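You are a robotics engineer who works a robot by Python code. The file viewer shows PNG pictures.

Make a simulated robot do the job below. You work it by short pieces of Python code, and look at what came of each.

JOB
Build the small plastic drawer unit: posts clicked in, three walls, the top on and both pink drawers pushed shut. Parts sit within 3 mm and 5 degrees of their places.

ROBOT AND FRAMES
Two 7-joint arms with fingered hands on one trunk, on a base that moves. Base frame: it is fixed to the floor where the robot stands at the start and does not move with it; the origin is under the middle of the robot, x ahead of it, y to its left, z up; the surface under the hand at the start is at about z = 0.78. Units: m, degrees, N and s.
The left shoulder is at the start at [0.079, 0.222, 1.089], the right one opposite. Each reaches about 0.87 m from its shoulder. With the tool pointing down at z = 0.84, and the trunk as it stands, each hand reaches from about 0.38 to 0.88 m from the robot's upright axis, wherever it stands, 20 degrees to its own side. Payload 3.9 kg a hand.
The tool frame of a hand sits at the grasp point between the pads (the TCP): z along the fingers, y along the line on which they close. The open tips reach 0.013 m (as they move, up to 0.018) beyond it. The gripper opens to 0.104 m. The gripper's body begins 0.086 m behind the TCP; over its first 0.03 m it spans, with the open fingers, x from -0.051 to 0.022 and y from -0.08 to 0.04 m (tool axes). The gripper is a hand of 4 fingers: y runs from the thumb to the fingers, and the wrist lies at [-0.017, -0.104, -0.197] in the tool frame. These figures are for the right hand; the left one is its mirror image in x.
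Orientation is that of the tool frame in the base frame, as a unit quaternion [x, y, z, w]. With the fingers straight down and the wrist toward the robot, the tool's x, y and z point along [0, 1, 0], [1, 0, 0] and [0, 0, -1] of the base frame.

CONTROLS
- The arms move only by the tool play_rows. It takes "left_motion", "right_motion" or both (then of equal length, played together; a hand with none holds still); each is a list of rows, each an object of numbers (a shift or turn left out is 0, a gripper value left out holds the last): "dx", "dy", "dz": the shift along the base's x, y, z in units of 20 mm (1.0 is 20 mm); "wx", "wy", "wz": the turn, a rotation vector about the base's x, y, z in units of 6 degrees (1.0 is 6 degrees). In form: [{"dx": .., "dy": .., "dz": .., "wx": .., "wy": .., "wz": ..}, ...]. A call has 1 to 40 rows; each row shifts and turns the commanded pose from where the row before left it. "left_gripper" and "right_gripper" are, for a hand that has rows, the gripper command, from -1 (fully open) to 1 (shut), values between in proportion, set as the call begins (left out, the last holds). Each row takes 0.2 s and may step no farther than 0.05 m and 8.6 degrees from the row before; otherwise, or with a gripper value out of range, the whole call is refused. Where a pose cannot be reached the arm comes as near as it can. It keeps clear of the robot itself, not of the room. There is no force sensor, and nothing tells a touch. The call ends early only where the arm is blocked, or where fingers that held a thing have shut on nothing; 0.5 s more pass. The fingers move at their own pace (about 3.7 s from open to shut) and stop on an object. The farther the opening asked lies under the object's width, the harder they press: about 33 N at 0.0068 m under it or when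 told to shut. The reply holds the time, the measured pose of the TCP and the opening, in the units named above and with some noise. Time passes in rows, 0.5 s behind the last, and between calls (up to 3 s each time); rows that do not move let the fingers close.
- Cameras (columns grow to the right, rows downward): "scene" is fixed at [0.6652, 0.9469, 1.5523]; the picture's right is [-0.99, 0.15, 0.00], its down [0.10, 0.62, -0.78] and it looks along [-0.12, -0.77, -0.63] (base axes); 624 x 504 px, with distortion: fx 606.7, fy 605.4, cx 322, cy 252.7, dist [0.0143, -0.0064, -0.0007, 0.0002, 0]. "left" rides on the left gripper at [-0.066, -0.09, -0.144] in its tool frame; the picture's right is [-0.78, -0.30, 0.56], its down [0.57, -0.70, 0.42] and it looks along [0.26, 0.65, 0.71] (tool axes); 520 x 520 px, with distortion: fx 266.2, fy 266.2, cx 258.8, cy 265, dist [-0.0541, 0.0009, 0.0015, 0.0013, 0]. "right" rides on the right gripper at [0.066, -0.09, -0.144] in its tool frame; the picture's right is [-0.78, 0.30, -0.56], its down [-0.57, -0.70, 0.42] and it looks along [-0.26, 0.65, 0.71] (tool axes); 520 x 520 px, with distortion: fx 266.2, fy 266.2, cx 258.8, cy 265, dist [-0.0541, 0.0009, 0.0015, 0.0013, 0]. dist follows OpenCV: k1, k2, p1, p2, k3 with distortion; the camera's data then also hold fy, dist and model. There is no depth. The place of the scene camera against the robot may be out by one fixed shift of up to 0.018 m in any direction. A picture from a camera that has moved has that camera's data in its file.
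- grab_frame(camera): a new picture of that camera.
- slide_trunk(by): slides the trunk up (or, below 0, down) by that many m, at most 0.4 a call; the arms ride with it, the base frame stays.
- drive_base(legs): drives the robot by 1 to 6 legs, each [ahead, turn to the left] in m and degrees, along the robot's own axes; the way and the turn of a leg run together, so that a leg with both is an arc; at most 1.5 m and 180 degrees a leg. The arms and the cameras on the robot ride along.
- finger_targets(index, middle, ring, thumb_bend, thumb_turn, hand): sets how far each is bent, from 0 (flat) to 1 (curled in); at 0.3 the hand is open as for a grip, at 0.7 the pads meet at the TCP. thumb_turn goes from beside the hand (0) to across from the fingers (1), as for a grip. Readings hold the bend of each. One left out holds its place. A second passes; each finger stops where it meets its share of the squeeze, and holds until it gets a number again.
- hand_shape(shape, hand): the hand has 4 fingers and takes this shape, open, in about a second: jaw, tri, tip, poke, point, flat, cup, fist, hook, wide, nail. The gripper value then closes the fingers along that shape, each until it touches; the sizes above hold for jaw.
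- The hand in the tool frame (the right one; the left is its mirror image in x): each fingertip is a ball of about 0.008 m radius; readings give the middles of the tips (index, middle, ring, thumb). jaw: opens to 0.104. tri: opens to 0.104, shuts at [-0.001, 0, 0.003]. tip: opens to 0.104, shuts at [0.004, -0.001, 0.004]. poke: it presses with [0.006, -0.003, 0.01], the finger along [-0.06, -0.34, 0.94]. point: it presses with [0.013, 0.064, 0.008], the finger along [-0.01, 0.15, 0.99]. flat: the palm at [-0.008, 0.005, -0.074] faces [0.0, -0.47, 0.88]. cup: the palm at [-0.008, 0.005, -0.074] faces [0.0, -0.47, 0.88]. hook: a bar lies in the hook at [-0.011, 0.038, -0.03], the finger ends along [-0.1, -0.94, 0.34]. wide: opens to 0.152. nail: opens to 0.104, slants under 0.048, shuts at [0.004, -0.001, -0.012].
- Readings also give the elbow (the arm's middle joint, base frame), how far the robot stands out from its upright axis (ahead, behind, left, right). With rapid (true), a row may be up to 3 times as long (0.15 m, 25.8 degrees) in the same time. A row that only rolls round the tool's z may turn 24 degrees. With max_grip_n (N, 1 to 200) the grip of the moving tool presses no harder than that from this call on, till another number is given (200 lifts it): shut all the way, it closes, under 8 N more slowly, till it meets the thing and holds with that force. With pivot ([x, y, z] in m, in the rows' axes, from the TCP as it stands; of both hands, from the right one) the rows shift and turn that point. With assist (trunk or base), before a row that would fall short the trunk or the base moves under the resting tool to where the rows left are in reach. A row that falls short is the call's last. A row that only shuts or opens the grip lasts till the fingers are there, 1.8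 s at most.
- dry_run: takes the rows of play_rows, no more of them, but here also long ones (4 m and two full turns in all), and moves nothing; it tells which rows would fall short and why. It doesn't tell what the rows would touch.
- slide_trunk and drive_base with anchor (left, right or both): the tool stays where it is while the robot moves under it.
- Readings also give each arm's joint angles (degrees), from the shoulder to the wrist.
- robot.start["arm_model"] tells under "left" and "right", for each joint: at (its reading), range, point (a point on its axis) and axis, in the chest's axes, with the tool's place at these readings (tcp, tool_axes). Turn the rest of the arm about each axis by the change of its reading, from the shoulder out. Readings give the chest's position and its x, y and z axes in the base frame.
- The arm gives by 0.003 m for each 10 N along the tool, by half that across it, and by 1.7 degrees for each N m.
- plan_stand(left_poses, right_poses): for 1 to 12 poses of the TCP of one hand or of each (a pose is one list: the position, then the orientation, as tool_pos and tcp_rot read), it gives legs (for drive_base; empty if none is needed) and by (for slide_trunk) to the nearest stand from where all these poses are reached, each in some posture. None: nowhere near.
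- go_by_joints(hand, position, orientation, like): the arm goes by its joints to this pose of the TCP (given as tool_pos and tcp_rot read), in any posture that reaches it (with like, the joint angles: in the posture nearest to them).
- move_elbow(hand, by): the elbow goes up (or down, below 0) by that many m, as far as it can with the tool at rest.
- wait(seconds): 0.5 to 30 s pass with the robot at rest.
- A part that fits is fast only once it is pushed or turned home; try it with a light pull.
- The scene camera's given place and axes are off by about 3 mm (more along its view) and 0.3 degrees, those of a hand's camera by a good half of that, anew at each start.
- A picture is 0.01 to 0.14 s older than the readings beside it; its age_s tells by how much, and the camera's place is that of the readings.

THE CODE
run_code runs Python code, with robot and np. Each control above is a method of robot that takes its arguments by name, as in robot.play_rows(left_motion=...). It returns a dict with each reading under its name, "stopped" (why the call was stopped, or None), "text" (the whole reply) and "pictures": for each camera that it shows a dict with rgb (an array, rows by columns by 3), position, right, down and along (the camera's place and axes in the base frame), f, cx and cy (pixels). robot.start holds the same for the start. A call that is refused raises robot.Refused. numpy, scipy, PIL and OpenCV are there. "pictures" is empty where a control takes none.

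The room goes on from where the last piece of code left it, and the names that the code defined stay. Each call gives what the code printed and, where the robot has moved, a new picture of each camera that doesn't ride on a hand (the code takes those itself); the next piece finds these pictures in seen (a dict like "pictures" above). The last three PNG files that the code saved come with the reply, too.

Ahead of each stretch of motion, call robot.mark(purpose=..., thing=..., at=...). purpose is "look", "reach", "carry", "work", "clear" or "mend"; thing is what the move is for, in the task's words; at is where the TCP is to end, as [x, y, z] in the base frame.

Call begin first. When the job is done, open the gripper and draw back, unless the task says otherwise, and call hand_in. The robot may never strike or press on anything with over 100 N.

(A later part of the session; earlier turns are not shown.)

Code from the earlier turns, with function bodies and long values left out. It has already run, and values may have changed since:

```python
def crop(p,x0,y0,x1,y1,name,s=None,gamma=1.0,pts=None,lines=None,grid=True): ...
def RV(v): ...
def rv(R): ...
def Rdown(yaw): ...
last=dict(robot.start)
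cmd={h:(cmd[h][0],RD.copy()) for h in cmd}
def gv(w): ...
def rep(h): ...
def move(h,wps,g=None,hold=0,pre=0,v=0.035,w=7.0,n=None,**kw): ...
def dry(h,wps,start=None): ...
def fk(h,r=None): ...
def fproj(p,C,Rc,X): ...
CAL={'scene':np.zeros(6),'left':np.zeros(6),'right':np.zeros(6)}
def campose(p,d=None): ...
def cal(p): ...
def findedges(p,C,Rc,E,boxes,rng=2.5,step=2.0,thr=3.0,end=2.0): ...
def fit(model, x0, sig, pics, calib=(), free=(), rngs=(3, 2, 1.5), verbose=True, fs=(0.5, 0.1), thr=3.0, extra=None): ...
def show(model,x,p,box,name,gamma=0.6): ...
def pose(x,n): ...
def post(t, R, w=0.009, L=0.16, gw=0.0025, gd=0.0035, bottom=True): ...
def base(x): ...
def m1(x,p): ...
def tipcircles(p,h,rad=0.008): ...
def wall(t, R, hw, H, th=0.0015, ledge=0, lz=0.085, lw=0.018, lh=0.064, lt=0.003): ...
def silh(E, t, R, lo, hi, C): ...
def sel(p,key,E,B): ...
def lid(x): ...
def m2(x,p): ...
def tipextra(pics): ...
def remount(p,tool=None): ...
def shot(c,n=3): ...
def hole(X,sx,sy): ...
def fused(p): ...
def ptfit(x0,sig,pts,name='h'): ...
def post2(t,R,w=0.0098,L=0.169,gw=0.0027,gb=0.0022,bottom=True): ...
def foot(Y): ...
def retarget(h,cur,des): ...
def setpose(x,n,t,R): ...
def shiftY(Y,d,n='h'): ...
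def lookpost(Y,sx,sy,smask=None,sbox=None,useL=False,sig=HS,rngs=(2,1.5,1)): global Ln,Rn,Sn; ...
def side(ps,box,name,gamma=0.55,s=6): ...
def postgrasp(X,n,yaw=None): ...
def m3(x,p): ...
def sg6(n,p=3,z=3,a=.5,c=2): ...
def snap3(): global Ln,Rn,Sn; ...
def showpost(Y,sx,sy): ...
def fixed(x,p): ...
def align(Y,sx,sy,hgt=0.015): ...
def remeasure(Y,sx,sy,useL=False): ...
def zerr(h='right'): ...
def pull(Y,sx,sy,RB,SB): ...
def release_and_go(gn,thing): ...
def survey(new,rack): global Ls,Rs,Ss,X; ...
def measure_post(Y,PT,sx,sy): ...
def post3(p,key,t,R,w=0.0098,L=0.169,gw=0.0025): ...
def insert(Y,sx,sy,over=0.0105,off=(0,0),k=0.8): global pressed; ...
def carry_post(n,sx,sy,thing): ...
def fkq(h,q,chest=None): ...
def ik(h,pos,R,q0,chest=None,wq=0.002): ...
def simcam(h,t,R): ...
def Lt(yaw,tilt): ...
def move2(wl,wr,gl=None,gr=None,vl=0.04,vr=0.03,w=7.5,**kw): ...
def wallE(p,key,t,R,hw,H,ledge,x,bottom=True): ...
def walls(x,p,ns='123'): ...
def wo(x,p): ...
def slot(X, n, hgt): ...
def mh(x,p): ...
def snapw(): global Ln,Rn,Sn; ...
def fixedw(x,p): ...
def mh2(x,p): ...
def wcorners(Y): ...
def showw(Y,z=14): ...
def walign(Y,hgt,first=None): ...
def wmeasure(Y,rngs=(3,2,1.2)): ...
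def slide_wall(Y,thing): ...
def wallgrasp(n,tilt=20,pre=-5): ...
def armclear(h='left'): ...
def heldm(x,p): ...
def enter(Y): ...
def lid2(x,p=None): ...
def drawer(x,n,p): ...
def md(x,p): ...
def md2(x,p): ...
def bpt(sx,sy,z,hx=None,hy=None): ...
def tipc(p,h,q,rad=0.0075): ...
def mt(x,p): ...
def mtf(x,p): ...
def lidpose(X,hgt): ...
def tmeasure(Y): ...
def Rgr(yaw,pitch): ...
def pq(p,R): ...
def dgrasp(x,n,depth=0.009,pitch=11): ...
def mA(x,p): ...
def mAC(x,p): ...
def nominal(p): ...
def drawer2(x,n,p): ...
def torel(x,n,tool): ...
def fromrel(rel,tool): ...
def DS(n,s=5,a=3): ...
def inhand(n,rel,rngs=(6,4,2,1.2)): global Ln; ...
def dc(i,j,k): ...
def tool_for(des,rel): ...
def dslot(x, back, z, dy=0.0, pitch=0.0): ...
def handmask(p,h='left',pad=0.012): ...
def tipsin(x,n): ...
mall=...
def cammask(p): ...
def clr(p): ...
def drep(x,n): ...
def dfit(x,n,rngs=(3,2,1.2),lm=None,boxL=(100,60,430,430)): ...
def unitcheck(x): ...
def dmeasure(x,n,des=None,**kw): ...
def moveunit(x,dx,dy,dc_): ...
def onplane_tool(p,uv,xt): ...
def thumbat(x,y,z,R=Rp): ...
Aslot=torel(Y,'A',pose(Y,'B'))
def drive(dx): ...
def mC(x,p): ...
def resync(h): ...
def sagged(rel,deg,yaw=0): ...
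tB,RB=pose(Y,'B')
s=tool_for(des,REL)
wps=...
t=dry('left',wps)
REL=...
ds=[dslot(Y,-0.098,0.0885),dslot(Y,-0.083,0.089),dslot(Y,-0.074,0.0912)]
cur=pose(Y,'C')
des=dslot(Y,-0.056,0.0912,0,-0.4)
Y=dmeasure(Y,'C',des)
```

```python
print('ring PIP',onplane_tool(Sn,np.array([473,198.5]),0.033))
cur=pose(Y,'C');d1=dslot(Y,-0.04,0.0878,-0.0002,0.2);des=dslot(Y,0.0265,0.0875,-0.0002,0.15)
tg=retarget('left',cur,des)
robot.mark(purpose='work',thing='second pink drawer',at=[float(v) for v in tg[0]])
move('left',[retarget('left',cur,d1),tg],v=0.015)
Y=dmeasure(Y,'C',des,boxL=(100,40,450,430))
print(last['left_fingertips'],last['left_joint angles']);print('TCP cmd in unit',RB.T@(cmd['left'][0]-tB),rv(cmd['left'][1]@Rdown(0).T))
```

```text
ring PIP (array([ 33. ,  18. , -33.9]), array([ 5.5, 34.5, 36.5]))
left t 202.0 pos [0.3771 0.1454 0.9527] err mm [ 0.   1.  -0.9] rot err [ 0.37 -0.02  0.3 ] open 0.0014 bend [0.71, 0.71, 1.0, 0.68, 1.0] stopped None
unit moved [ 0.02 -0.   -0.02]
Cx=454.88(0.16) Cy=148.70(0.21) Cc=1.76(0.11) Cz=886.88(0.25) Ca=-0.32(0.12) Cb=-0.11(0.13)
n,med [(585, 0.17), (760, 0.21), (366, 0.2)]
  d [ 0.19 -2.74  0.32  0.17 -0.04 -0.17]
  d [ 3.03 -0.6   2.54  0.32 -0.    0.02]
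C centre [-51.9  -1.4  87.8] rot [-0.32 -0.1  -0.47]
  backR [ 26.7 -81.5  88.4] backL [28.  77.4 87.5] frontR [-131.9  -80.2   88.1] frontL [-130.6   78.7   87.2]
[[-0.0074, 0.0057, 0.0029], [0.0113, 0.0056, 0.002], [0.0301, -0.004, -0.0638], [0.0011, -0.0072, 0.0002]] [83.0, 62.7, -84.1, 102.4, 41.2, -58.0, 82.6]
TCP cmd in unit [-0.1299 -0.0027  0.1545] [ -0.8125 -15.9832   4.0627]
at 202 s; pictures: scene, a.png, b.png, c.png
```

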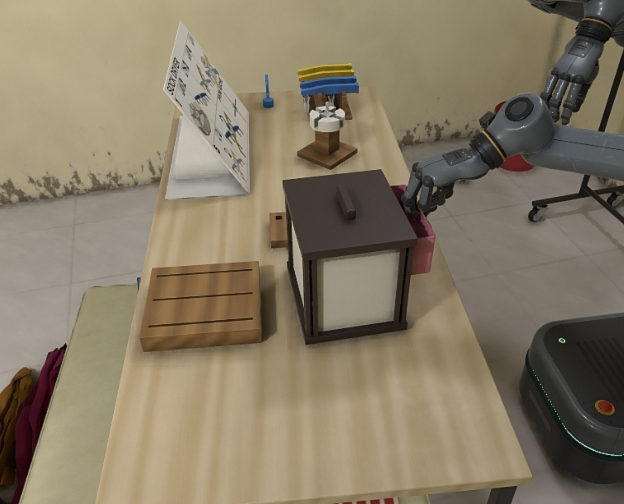

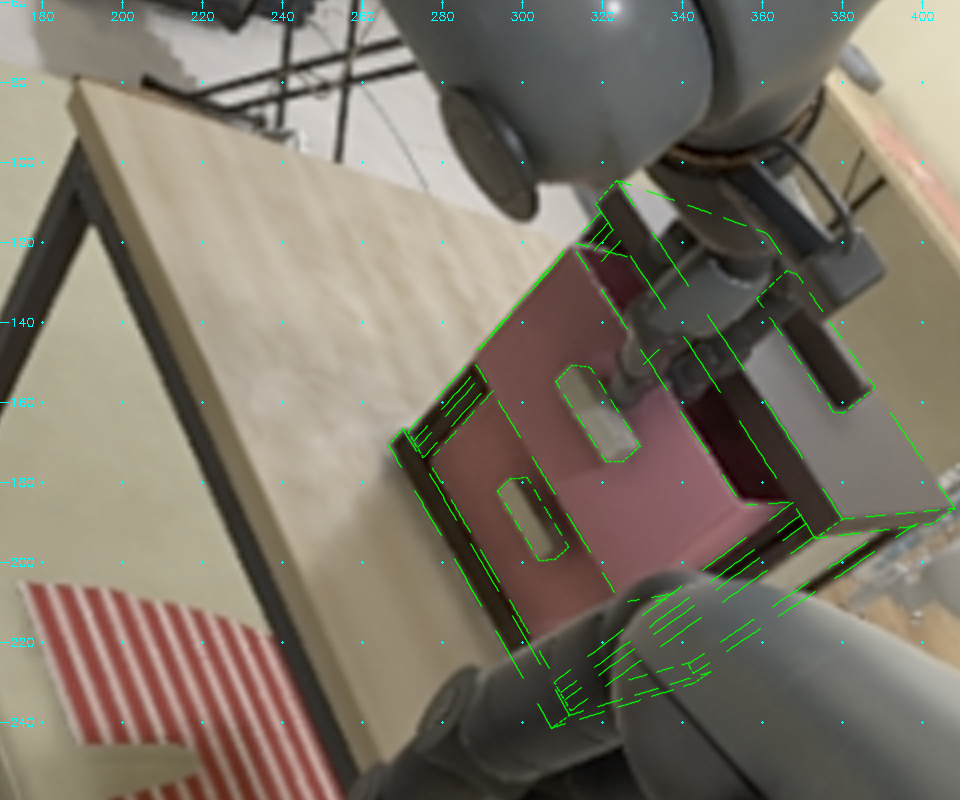

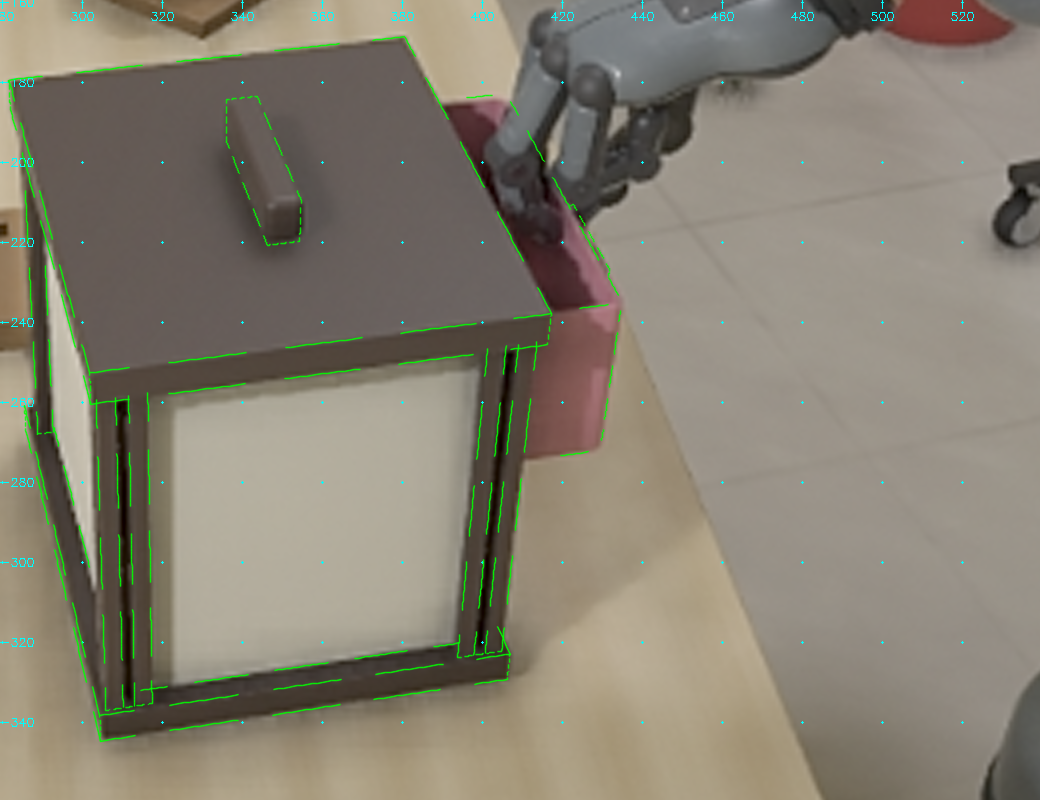

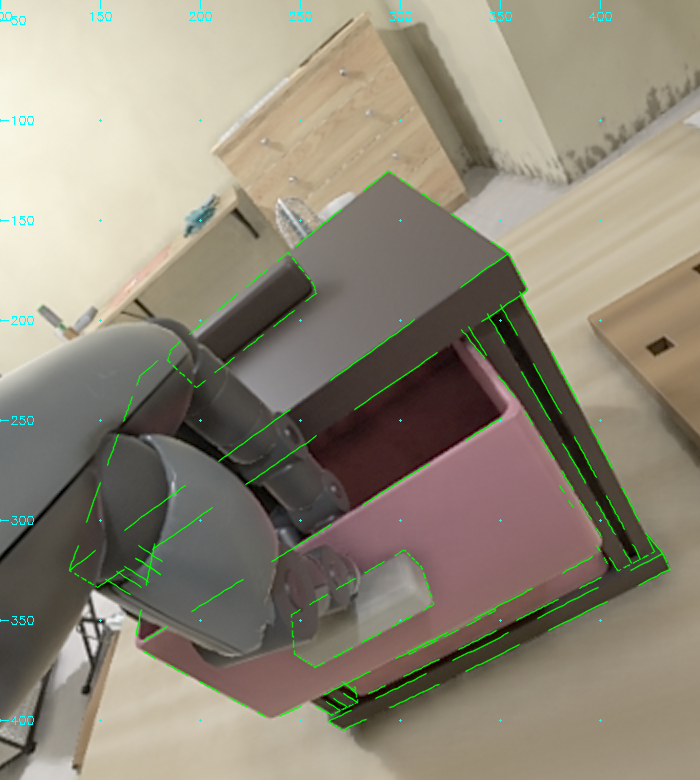

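```python
Sn['mask']=[[(398,186),(404,170),(470,150),(470,205),(428,216),(420,222),(408,220),(398,200)]]
for init in (dslot(Y,0.027,0.0875,0.001,0.0),dslot(Y,0.027,0.0865,-0.001,0.0)):
    x=dict(Y);setpose(x,'C',*init)
    x=fit(mall,x,DS('C'),[Ln,Sn,Rn],free=[Ln,Rn],fs=(3,0.3),rngs=(2.5,2,1.2));drep(x,'C')
show(mall,x,Sn,(370,170,450,285),'b',0.7);show(mall,x,Ln,(290,160,450,370),'c',0.6);crop(Ln,290,160,450,370,'a',gamma=0.6)
```

```text
Cx=454.95(0.14) Cy=148.77(0.20) Cc=1.79(0.11) Cz=886.76(0.23) Ca=-0.28(0.11) Cb=-0.07(0.13)
n,med [(587, 0.18), (786, 0.21), (368, 0.21)]
  d [ 0.18 -2.77  0.35  0.18 -0.04 -0.18]
  d [ 2.94 -0.77  2.7   0.35 -0.03  0.05]
C centre [-51.9  -1.3  87.7] rot [-0.29 -0.06 -0.44]
  backR [ 26.8 -81.4  88.1] backL [28.1 77.6 87.4] frontR [-131.8  -80.2   88. ] frontL [-130.6   78.8   87.2]
Cx=454.94(0.14) Cy=148.76(0.20) Cc=1.79(0.11) Cz=886.76(0.23) Ca=-0.29(0.11) Cb=-0.07(0.13)
n,med [(587, 0.18), (786, 0.21), (368, 0.21)]
  d [ 0.18 -2.77  0.35  0.18 -0.04 -0.17]
  d [ 2.97 -0.72  2.74  0.35 -0.03  0.06]
C centre [-51.9  -1.3  87.7] rot [-0.29 -0.06 -0.44]
  backR [ 26.8 -81.4  88.2] backL [28.1 77.6 87.3] frontR [-131.8  -80.2   88. ] frontL [-130.6   78.8   87.2]
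at 202 s; pictures: b.png, c.png, a.png
```

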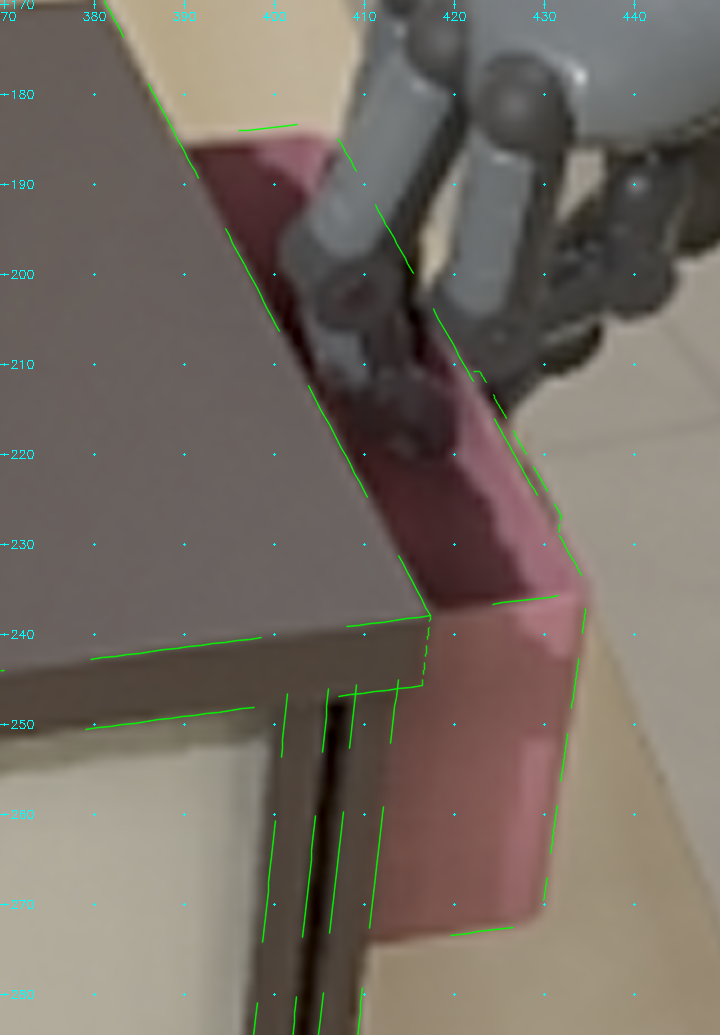

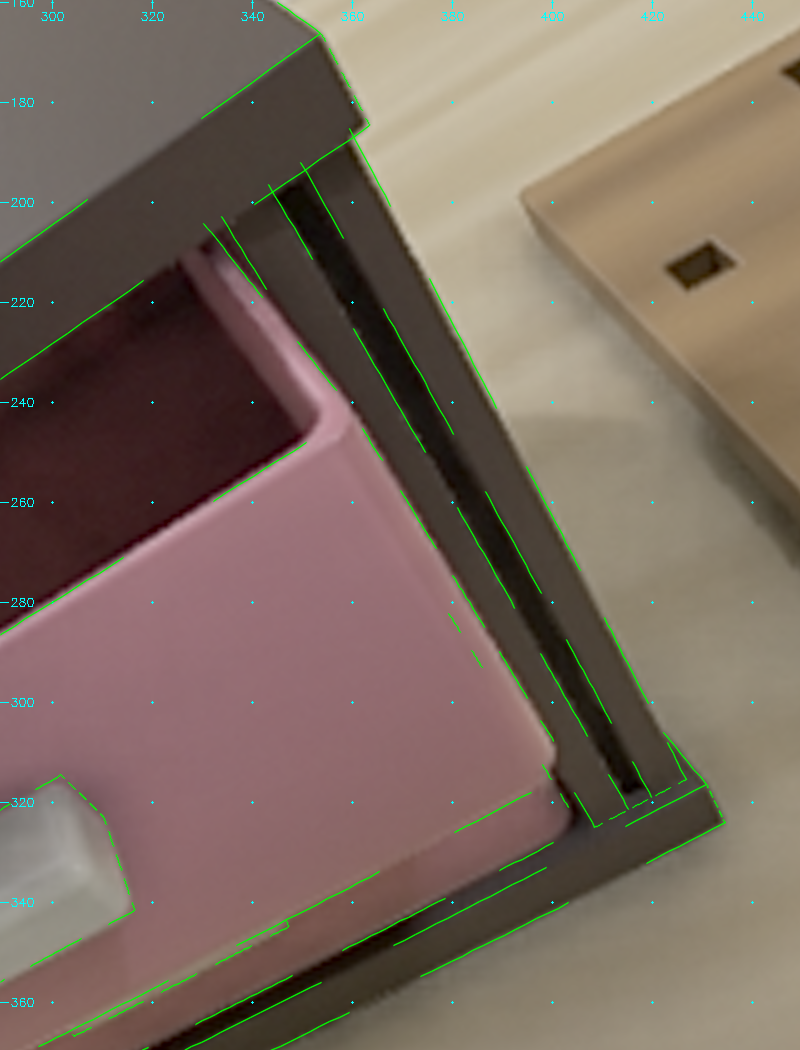

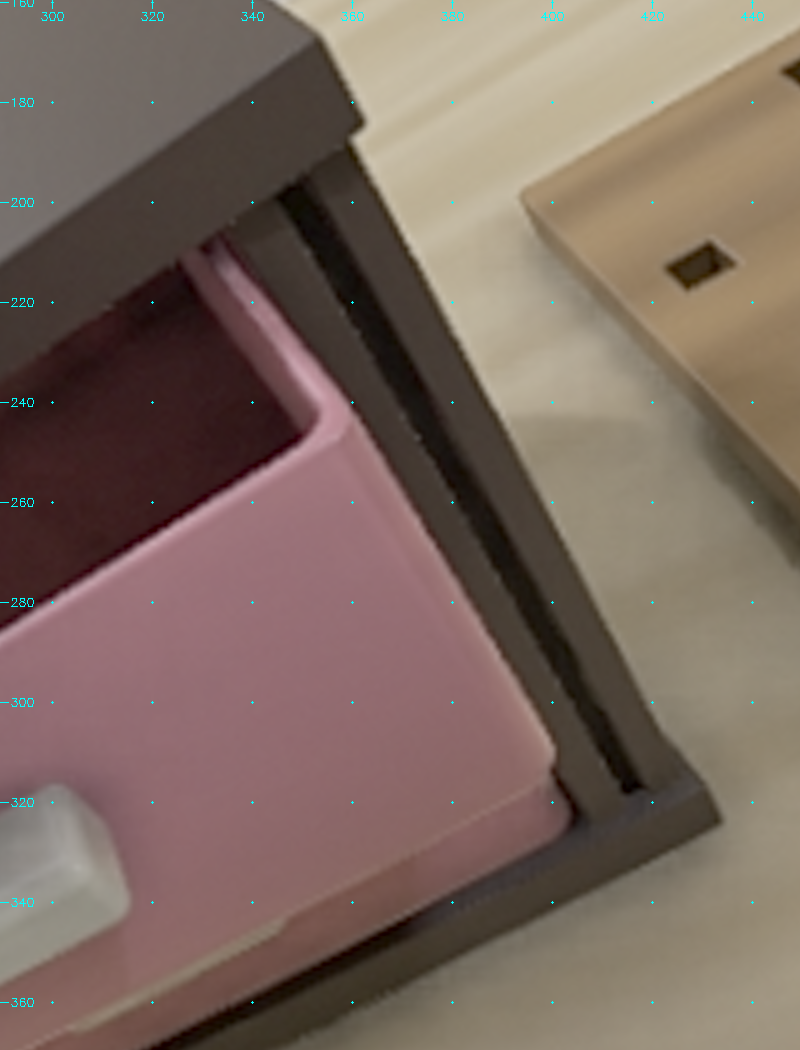

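```python
Y=x
TH=np.array([0.0003,-0.0325,0.003]);Rp=Rgr(2.2,50)
def thumbat(x,y,z): return tB+RB@np.array([x,y,z])-Rp@TH,Rp
w1=thumbat(-0.148,-0.003,0.156);print(RB.T@(w1[0]-tB))
t=dry('left',[w1,thumbat(-0.089,-0.003,0.156)]);print(t)
if t.startswith('every'):
    robot.mark(purpose='work',thing='second pink drawer',at=[float(v) for v in thumbat(-0.091,-0.003,0.156)[0]])
    move('left',[w1],g=gv(0.048),n=10)
    print(last['left_fingertips'],last['left_joint angles'])
    LHM4=[[(0,275),(95,222),(170,192),(205,198),(255,218),(275,245),(280,282),(262,305),(298,345),(298,385),(215,400),(150,345),(70,430),(60,520),(0,520)]]
    Y=dmeasure(Y,'C',None,boxL=(120,150,520,520),lm=LHM4,rngs=(4,3,2,1.2))
    def tipsvis():
        Cq,Rq=campose(Ln);Cn,Rnn=campose(nominal(Ln));tp,tR=Ln['tool'];tB_,RB_=pose(Y,'B')
        return np.round(np.array([RB_.T@(Cq+Rq.T@Rnn@(tp+tR@np.array(f)-Cn)-tB_) for f in last['left_fingertips']])*1000,1)
    print(tipsvis())
```

```text
[-0.1294 -0.0033  0.1828]
every row is in reach
left fingertips at the last pose, as now bent (base frame): [[0.443, 0.14, 0.984], [0.442, 0.158, 0.985], [0.384, 0.175, 1.02], [0.433, 0.148, 0.976]]
left t 204.3 pos [0.3775 0.1445 0.9812] err mm [-0.   0.7 -0.7] rot err [-0.12  0.31  0.34] open 0.0473 bend [0.52, 0.51, 0.95, 0.52, 1.0] stopped None
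[[-0.0106, 0.0306, 0.0043], [0.0118, 0.0317, 0.0035], [0.0294, -0.0068, -0.0546], [0.0004, -0.0331, 0.0035]] [70.2, 64.8, -84.4, 106.2, -13.7, -59.9, 110.9]
unit moved [ 0.    0.01 -0.02]
Cx=454.54(0.15) Cy=148.95(0.18) Cc=1.78(0.12) Cz=887.80(0.19) Ca=-0.36(0.08) Cb=-0.87(0.11)
n,med [(752, 0.2), (788, 0.21), (295, 0.19)]
  d [-0.77 -2.13  2.12  0.33  0.07 -0.16]
  d [ 2.7  -1.7   3.31  0.26  0.09  0.01]
C centre [-52.3  -1.1  88.7] rot [-0.39 -0.86 -0.45]
  backR [ 26.4 -81.2  90.4] backL [27.7 77.7 89.4] frontR [-132.2  -80.    88. ] frontL [-130.9   79.    87. ]
[[-103.1  -13.   201.5]
 [-103.2    9.4  202.7]
 [-172.6   26.4  210.9]
 [-145.    -2.5  153.4]]
at 204 s; pictures: scene, a.png, b.png, c.png
```

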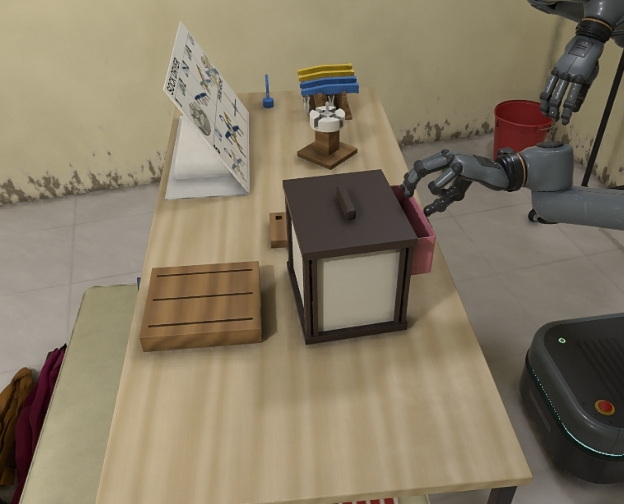

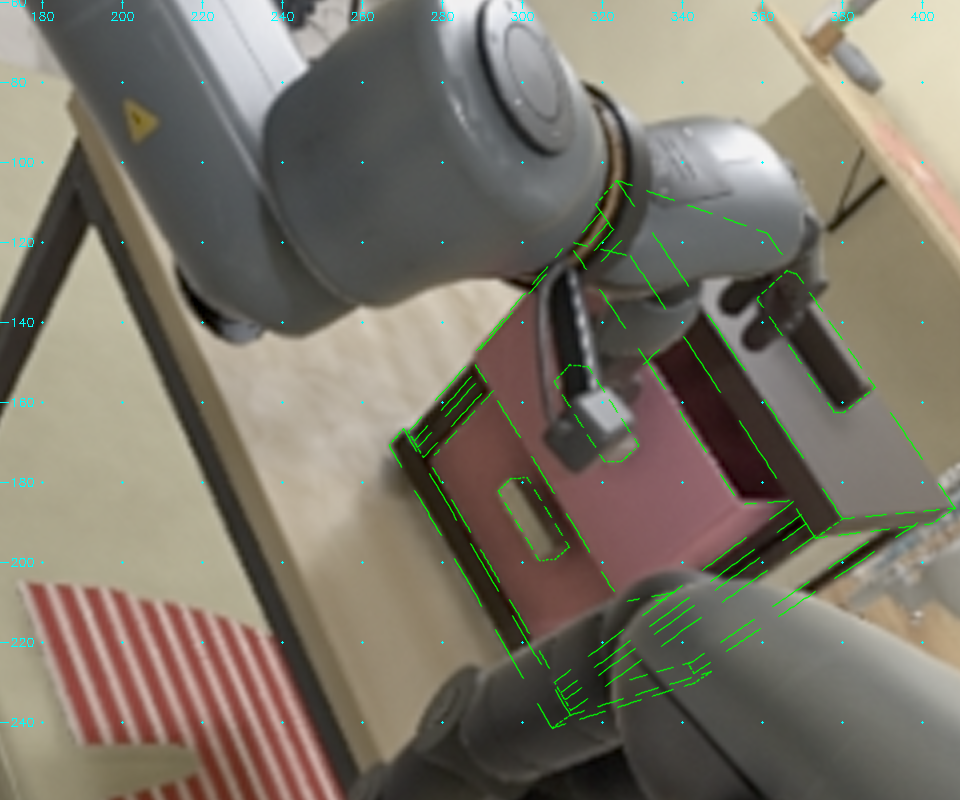

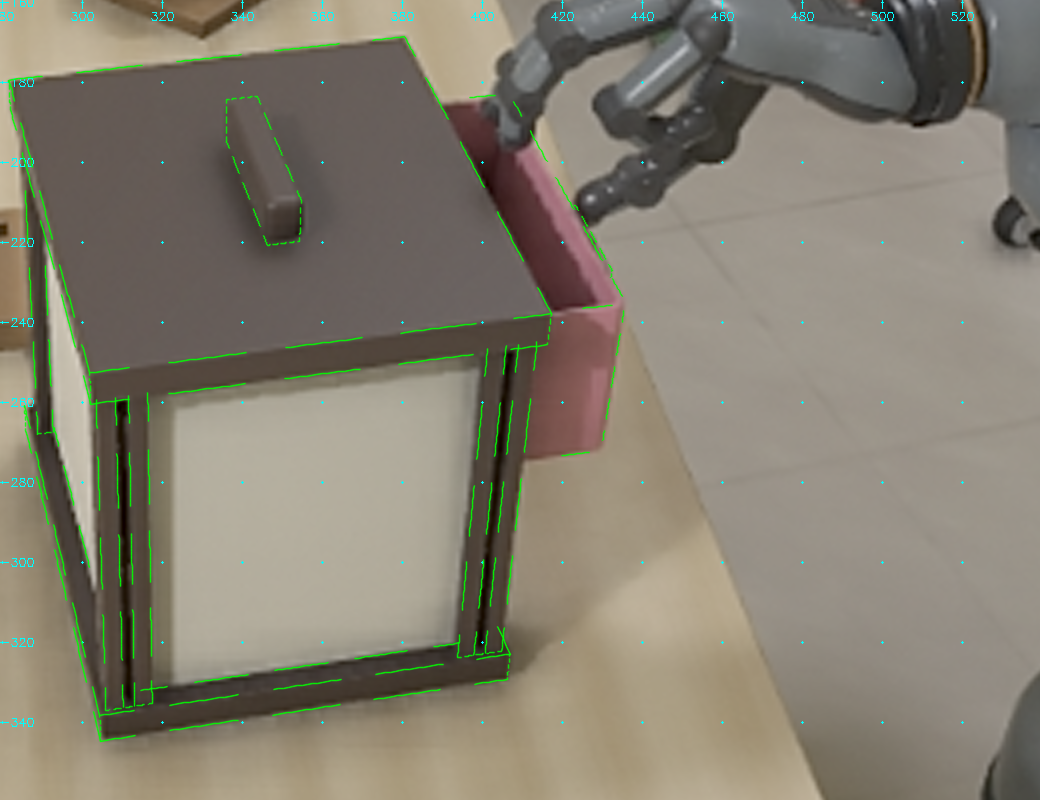

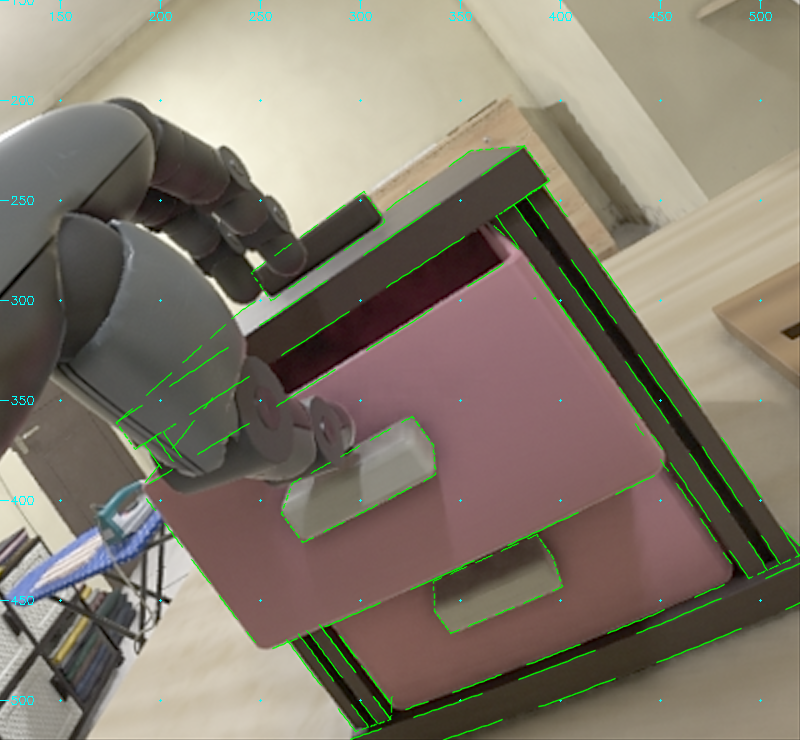

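```python
move('left',[thumbat(-0.143,-0.0042,0.1572),thumbat(-0.108,-0.0042,0.1572)],v=0.008)
Y=dmeasure(Y,'C',dslot(Y,0.060,0.0875,-0.001,0),boxL=(100,150,520,520),lm=LHM4,rngs=(4,3,2,1.2))
print(tipsvis())
```

```text
left t 206.1 pos [0.4163 0.1444 0.9816] err mm [-1.3  0.3 -1.5] rot err [-0.19  0.38  0.31] open 0.0477 bend [0.52, 0.51, 0.95, 0.52, 1.0] stopped None
unit moved [ 0.07  0.03 -0.02]
Cx=483.85(0.12) Cy=152.50(0.15) Cc=3.23(0.11) Cz=886.79(0.19) Ca=-0.08(0.07) Cb=0.08(0.13)
n,med [(732, 0.2), (745, 0.24), (333, 0.15)]
  d [ 0.91 -2.44 -0.4   0.29  0.28 -0.15]
  d [ 0.65  0.44  1.86  0.23  0.01 -0.07]
C centre [-22.8   1.3  87.7] rot [-0.08  0.09  1.  ]
  backR [ 57.9 -76.8  87.7] backL [55.1 82.2 87.5] frontR [-100.7  -79.6   87.9] frontL [-103.5   79.4   87.7]
[[ -65.7  -13.6  203.1]
 [ -65.9    8.8  204.4]
 [-135.3   25.5  212.4]
 [-107.6   -3.3  154.9]]
at 206 s; pictures: scene, a.png, b.png, c.png
```

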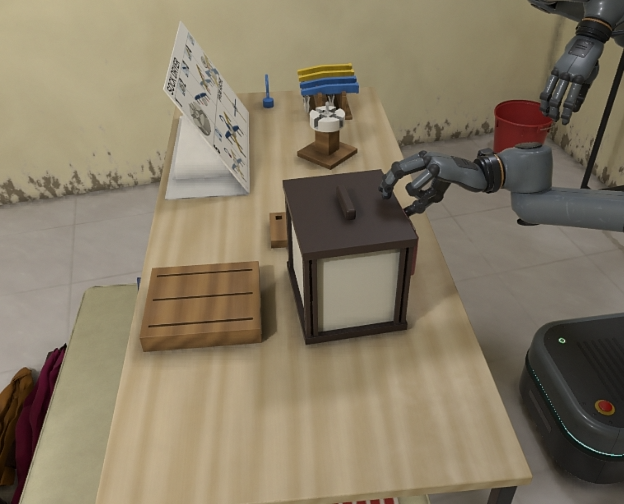

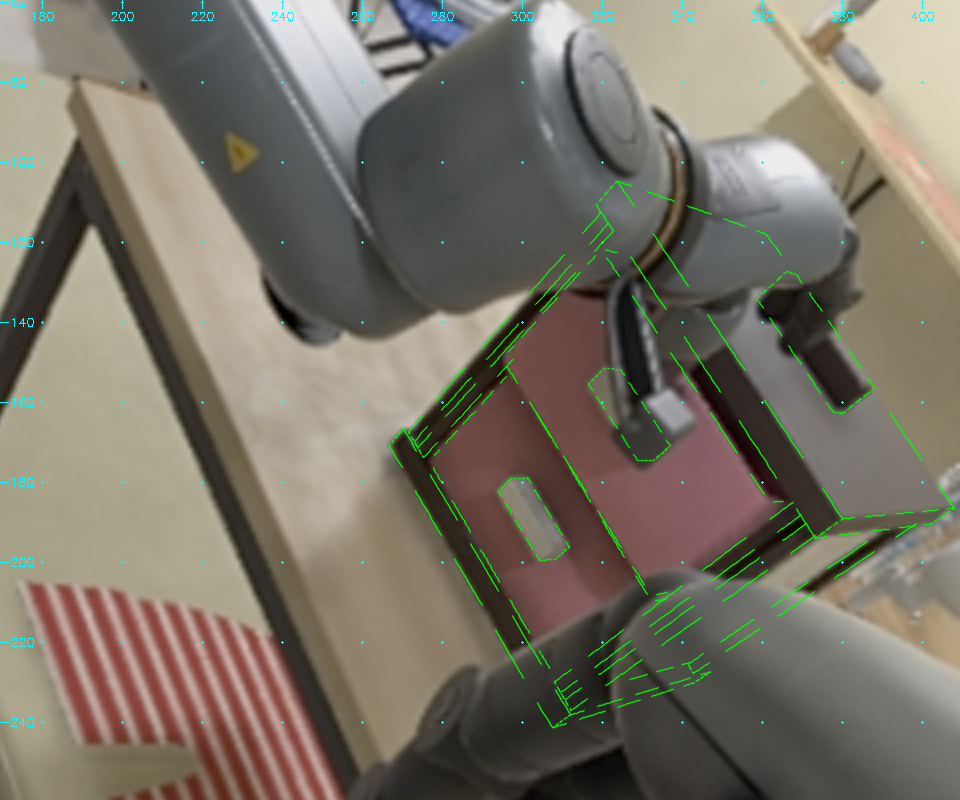

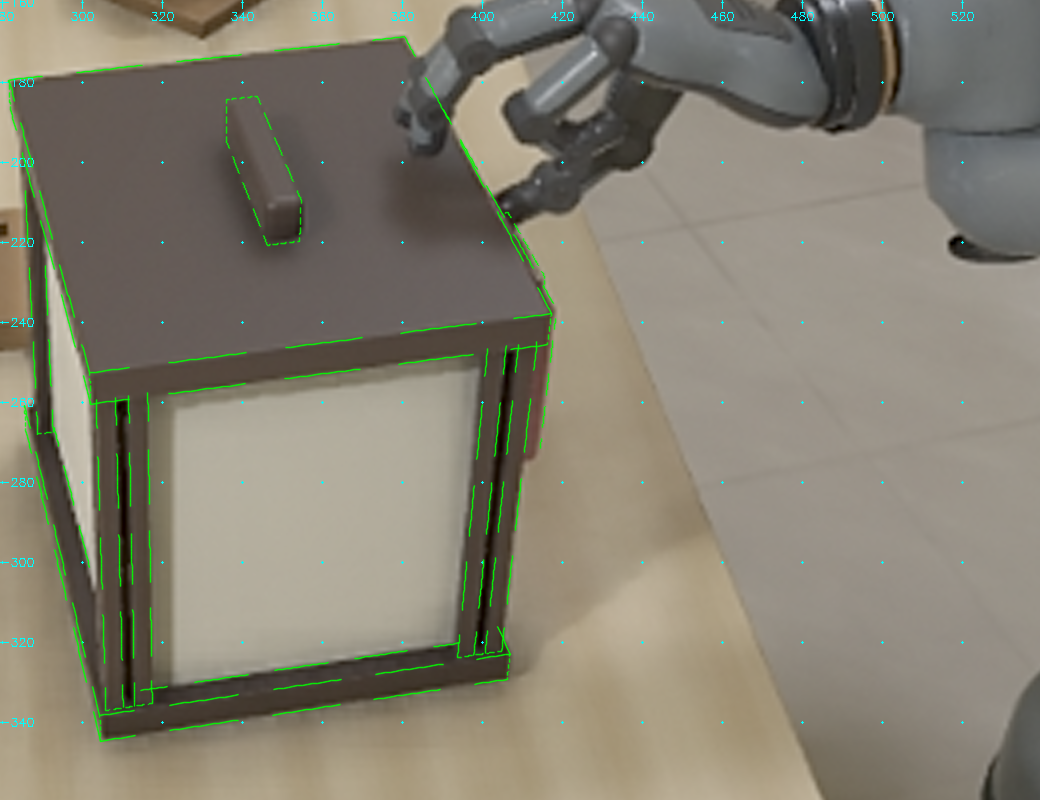

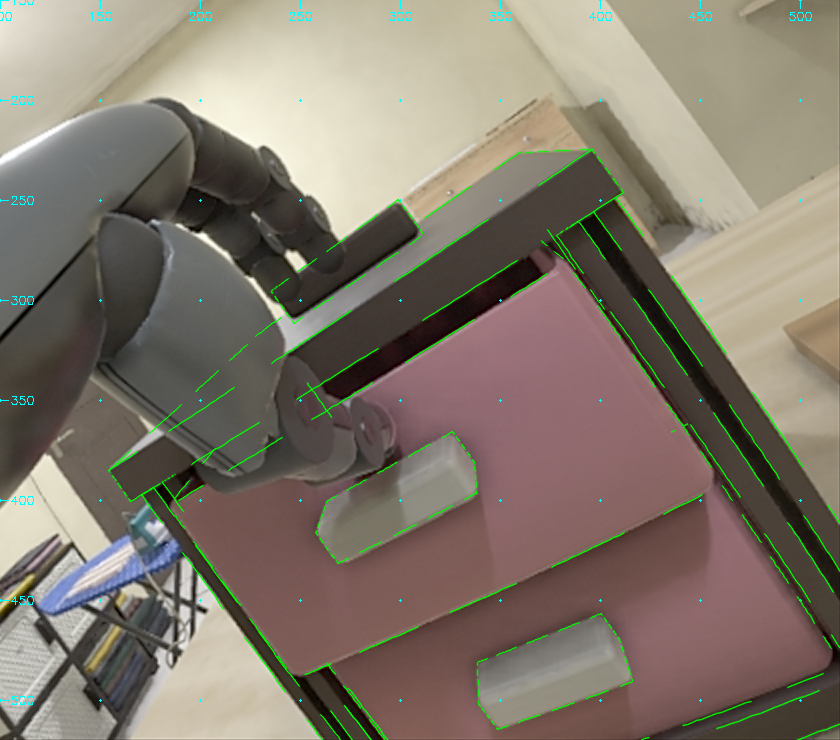

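```python
def flat(x,n,z):
    x=dict(x);x[n+'a']=0;x[n+'b']=0;x[n+'z']=x['Bz']+z;return x
def both(x,pics=None):
    x=flat(flat(x,'A',1.6),'C',87.6);sg={}
    for n in 'AC': sg.update({n+'x':4,n+'y':4,n+'c':3,n+'z':0.5,n+'a':0.15,n+'b':0.05})
    pics=pics or [Ln,Sn,Rn]
    x=fit(mall,x,sg,pics,free=[p for p in pics if p['cam']!='scene'],fs=(3,0.3),rngs=(2.5,2,1.2),verbose=False);drep(x,'A');drep(x,'C');return x
x=both(Y);x=both(Y,[Ln]);x=both(Y,[Ln,Sn])
show(mall,x,Sn,(375,175,435,285),'b',0.7);crop(Sn,375,175,435,285,'a',gamma=0.7)
```

```text
A centre [-6.6 -0.   1.4] rot [-0.13 -0.01  0.18]
  backR [ 72.9 -79.3   1.6] backL [72.4 79.7  1.2] frontR [-85.7 -79.8   1.6] frontL [-86.2  79.2   1.2]
C centre [-23.1   1.3  87.9] rot [-0.03  0.02  0.95]
  backR [ 57.6 -76.9  87.9] backL [54.9 82.1 87.8] frontR [-101.   -79.5   87.9] frontL [-103.7   79.5   87.9]
A centre [-6.9 -0.2  1.4] rot [-0.14 -0.02 -0.01]
  backR [ 72.4 -79.7   1.6] backL [72.4 79.3  1.2] frontR [-86.2 -79.7   1.5] frontL [-86.2  79.3   1.1]
C centre [-23.4   1.2  87.9] rot [-0.02  0.02  0.75]
  backR [ 57.  -77.3  87.9] backL [54.9 81.7 87.9] frontR [-101.6  -79.4   88. ] frontL [-103.7   79.6   87.9]
A centre [-7.5 -0.6  1.4] rot [-0.15 -0.02 -0.42]
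  backR [ 71.2 -80.7   1.6] backL [72.4 78.3  1.2] frontR [-87.4 -79.5   1.6] frontL [-86.2  79.5   1.2]
C centre [-23.9   0.9  88. ] rot [-0.05  0.03  0.32]
  backR [ 55.9 -78.2  88. ] backL [55.  80.8 87.9] frontR [-102.7  -79.1   88.1] frontL [-103.6   79.9   87.9]
at 206 s; pictures: b.png, a.png
```

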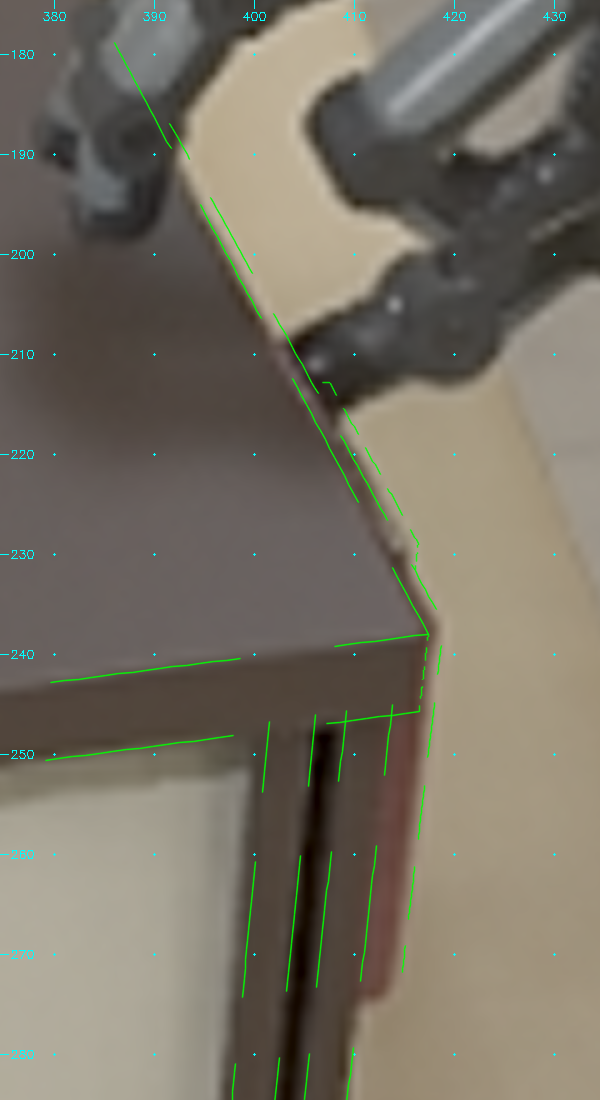

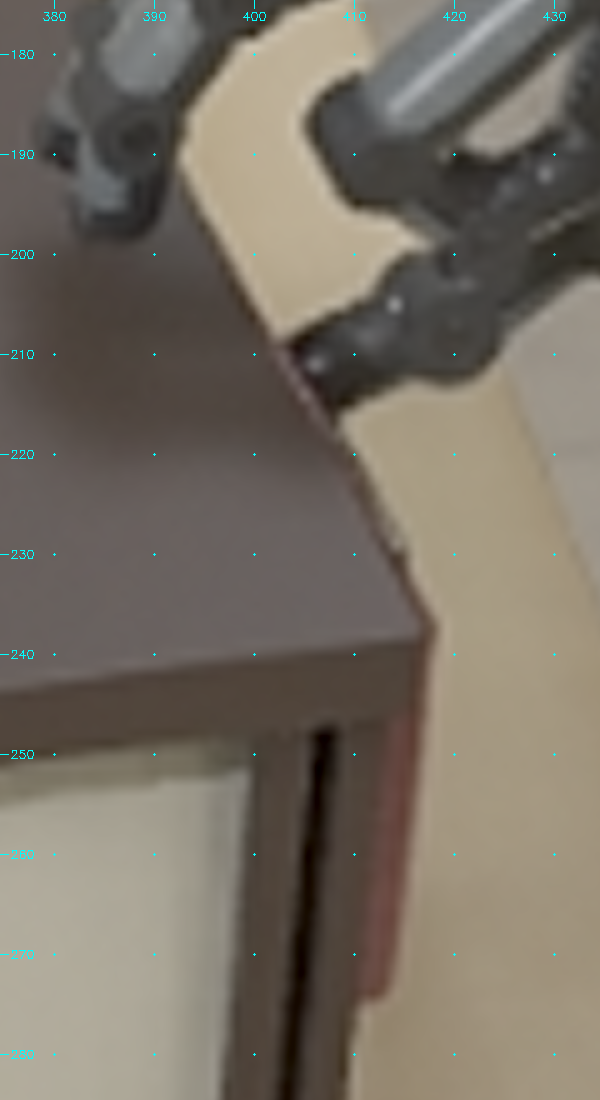

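```python
move('left',[thumbat(-0.112,0.001,0.1572),thumbat(-0.112,0.021,0.1572),thumbat(-0.109,0.025,0.1572),thumbat(-0.1005,0.025,0.1572)],v=[0.007,0.012,0.005,0.004])
Y=dmeasure(Y,'C',dslot(Y,0.0635,0.0877,0.0005,0),boxL=(100,150,520,520),lm=LHM4,rngs=(4,3,2,1.2))
print(tipsvis());x=both(Y,[Ln])
```

```text
left t 207.9 pos [0.4231 0.1743 0.9827] err mm [-0.8  0.7 -0.4] rot err [-0.19  0.38  0.31] open 0.0477 bend [0.52, 0.51, 0.95, 0.52, 1.0] stopped None
unit moved [ 0.07 -0.   -0.02]
Cx=492.00(0.10) Cy=151.94(0.14) Cc=1.51(0.11) Cz=885.89(0.19) Ca=-0.03(0.07) Cb=0.59(0.12)
n,med [(771, 0.16), (720, 0.22), (392, 0.21)]
  d [ 0.2  -0.97  1.3   0.32  0.18 -0.11]
  d [ 2.61 -1.29  4.35  0.27 -0.02  0.06]
C centre [-14.7   0.4  86.8] rot [-0.01  0.59 -0.72]
  backR [ 63.6 -80.1  86. ] backL [65.6 78.9 86. ] frontR [-95.  -78.1  87.6] frontL [-93.   80.9  87.6]
[[ -57.6   15.2  203. ]
 [ -57.7   37.6  204.2]
 [-127.1   54.5  212.4]
 [ -99.5   25.6  154.8]]
A centre [-6.9 -0.8  2. ] rot [-0.12  0.02  0.17]
  backR [ 72.6 -80.    2.1] backL [72.1 79.   1.8] frontR [-86.  -80.5   2.2] frontL [-86.5  78.5   1.9]
C centre [-14.4   0.4  87.5] rot [-0.09  0.04 -0.54]
  backR [ 64.2 -79.9  87.5] backL [65.6 79.1 87.3] frontR [-94.5 -78.4  87.7] frontL [-93.   80.6  87.4]
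at 208 s; pictures: scene, a.png, b.png, c.png
```

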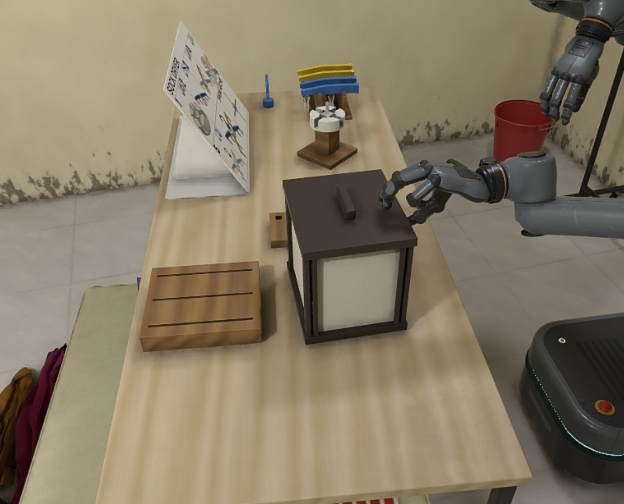

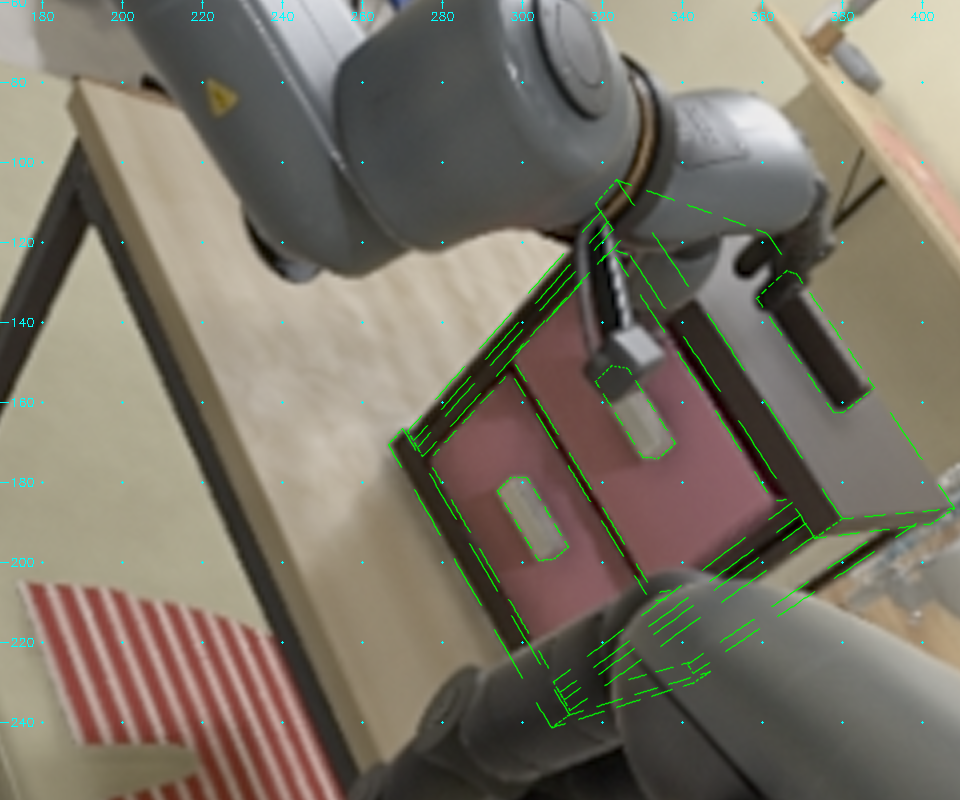

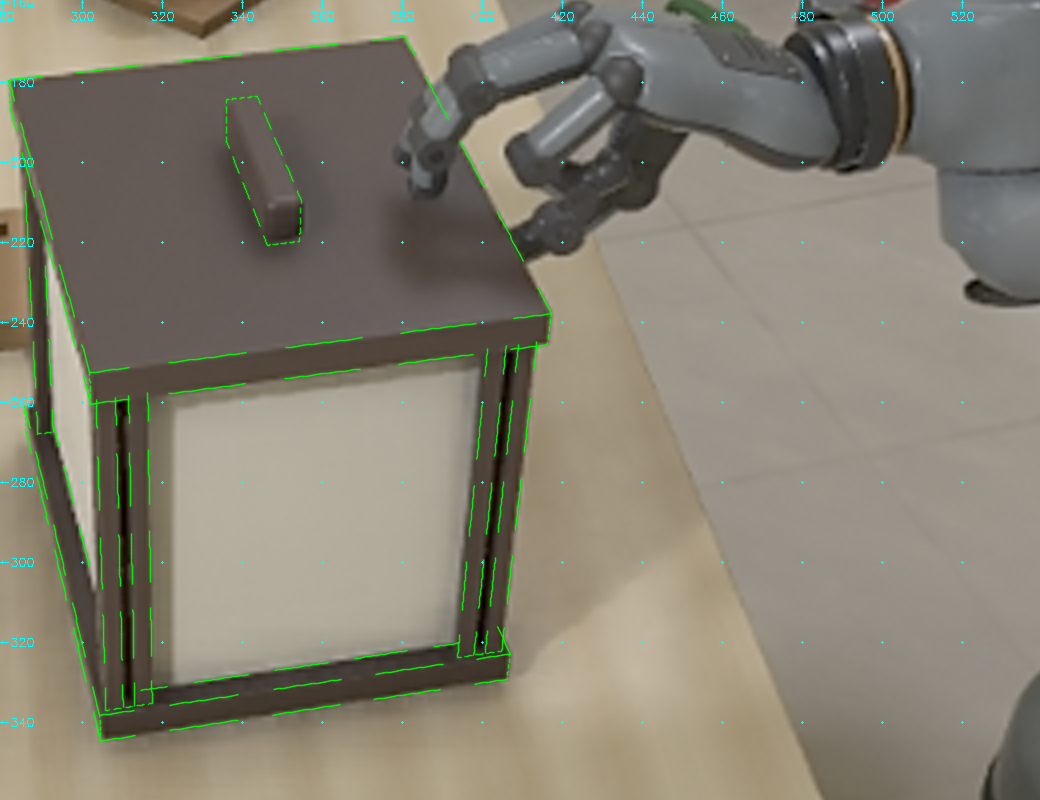

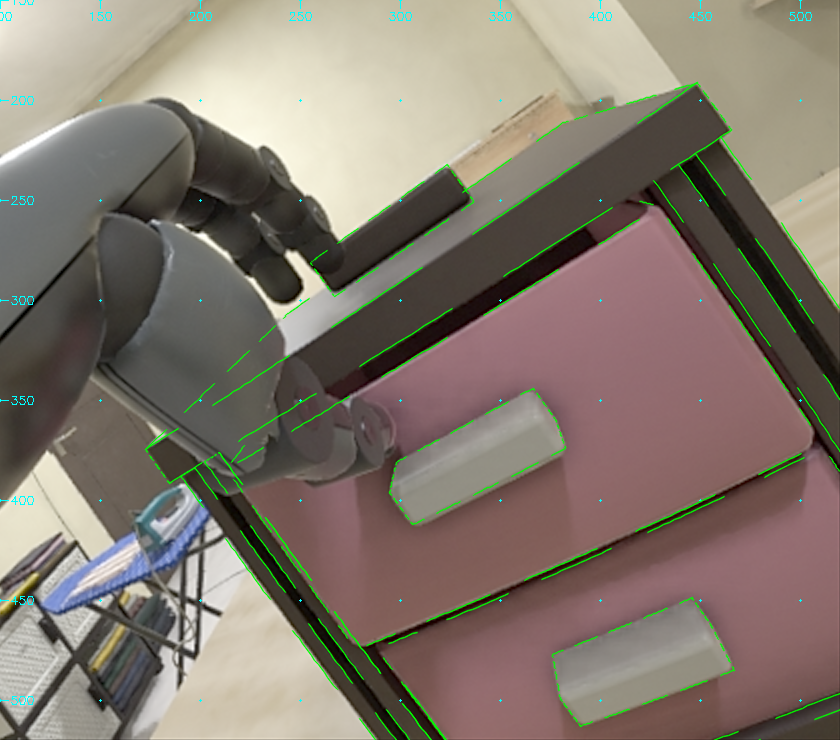

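```python
move('left',[thumbat(-0.1045,0.02,0.1572),thumbat(-0.1045,0.001,0.1572),thumbat(-0.102,-0.003,0.1572),thumbat(-0.0888,-0.0035,0.1572)],v=[0.007,0.012,0.005,0.005])
print(last['left_fingertips'])
Yb=dict(Y);snapw_d=(Ln['d'].copy(),Rn['d'].copy());snapw();Ln['d'],Rn['d']=snapw_d
Y,d=unitcheck(Y);setpose(Y,'A',*fromrel(Aslot,pose(Y,'B')));setpose(Y,'C',*dslot(Y,0.0722,0.0876,0.0004,0))
Y=dfit(Y,'C',boxL=(100,150,520,520),lm=LHM4,rngs=(4,3,2,1.2))
print(tipsvis());x=both(Y,[Ln]);x=both(Y)
```

```text
left t 210.2 pos [0.4344 0.1478 0.9841] err mm [-2.3  2.2  1. ] rot err [-0.19  0.38  0.31] open 0.0488 bend [0.52, 0.51, 0.95, 0.51, 1.0] stopped None
[[-0.0106, 0.0306, 0.0043], [0.0118, 0.0317, 0.0035], [0.0294, -0.0068, -0.0546], [0.0001, -0.0342, 0.0022]]
unit moved [0.13 0.   0.01]
Cx=501.08(0.13) Cy=153.45(0.19) Cc=2.29(0.12) Cz=884.30(0.20) Ca=0.08(0.08) Cb=1.25(0.13)
n,med [(726, 0.22), (713, 0.22), (314, 0.15)]
  d [-1.36 -0.19  0.55  0.13  0.03 -0.19]
  d [ 0.79 -0.71  2.55  0.15  0.05 -0.  ]
C centre [-5.7  1.6 85.2] rot [0.13 1.24 0.05]
  backR [ 73.6 -77.9  83.3] backL [73.5 81.1 83.7] frontR [-84.9 -78.   86.7] frontL [-85.1  81.   87.1]
[[ -47.6  -12.7  204.4]
 [ -47.6    9.7  205.6]
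 [-116.9   26.9  213.7]
 [ -91.1   -2.5  156.2]]
A centre [-8.1 -1.9  2.6] rot [-0.1   0.03 -0.74]
  backR [ 70.2 -82.4   2.7] backL [72.2 76.6  2.4] frontR [-88.4 -80.3   2.8] frontL [-86.4  78.7   2.5]
C centre [-5.6  0.7 86.9] rot [-0.14  0.03 -0.48]
  backR [ 73.  -79.5  87.1] backL [74.3 79.5 86.7] frontR [-85.6 -78.1  87.2] frontL [-84.3  80.8  86.8]
A centre [-8.9 -1.1  3.2] rot [-0.02  0.05 -0.21]
  backR [ 70.2 -80.9   3.1] backL [70.7 78.1  3.1] frontR [-88.5 -80.3   3.3] frontL [-87.9  78.7   3.2]
C centre [-5.7  0.6 86.8] rot [-0.17  0.02 -0.53]
  backR [ 72.9 -79.6  87. ] backL [74.3 79.4 86.6] frontR [-85.7 -78.1  87.1] frontL [-84.3  80.8  86.6]
at 210 s; pictures: scene, a.png, b.png, c.png
```

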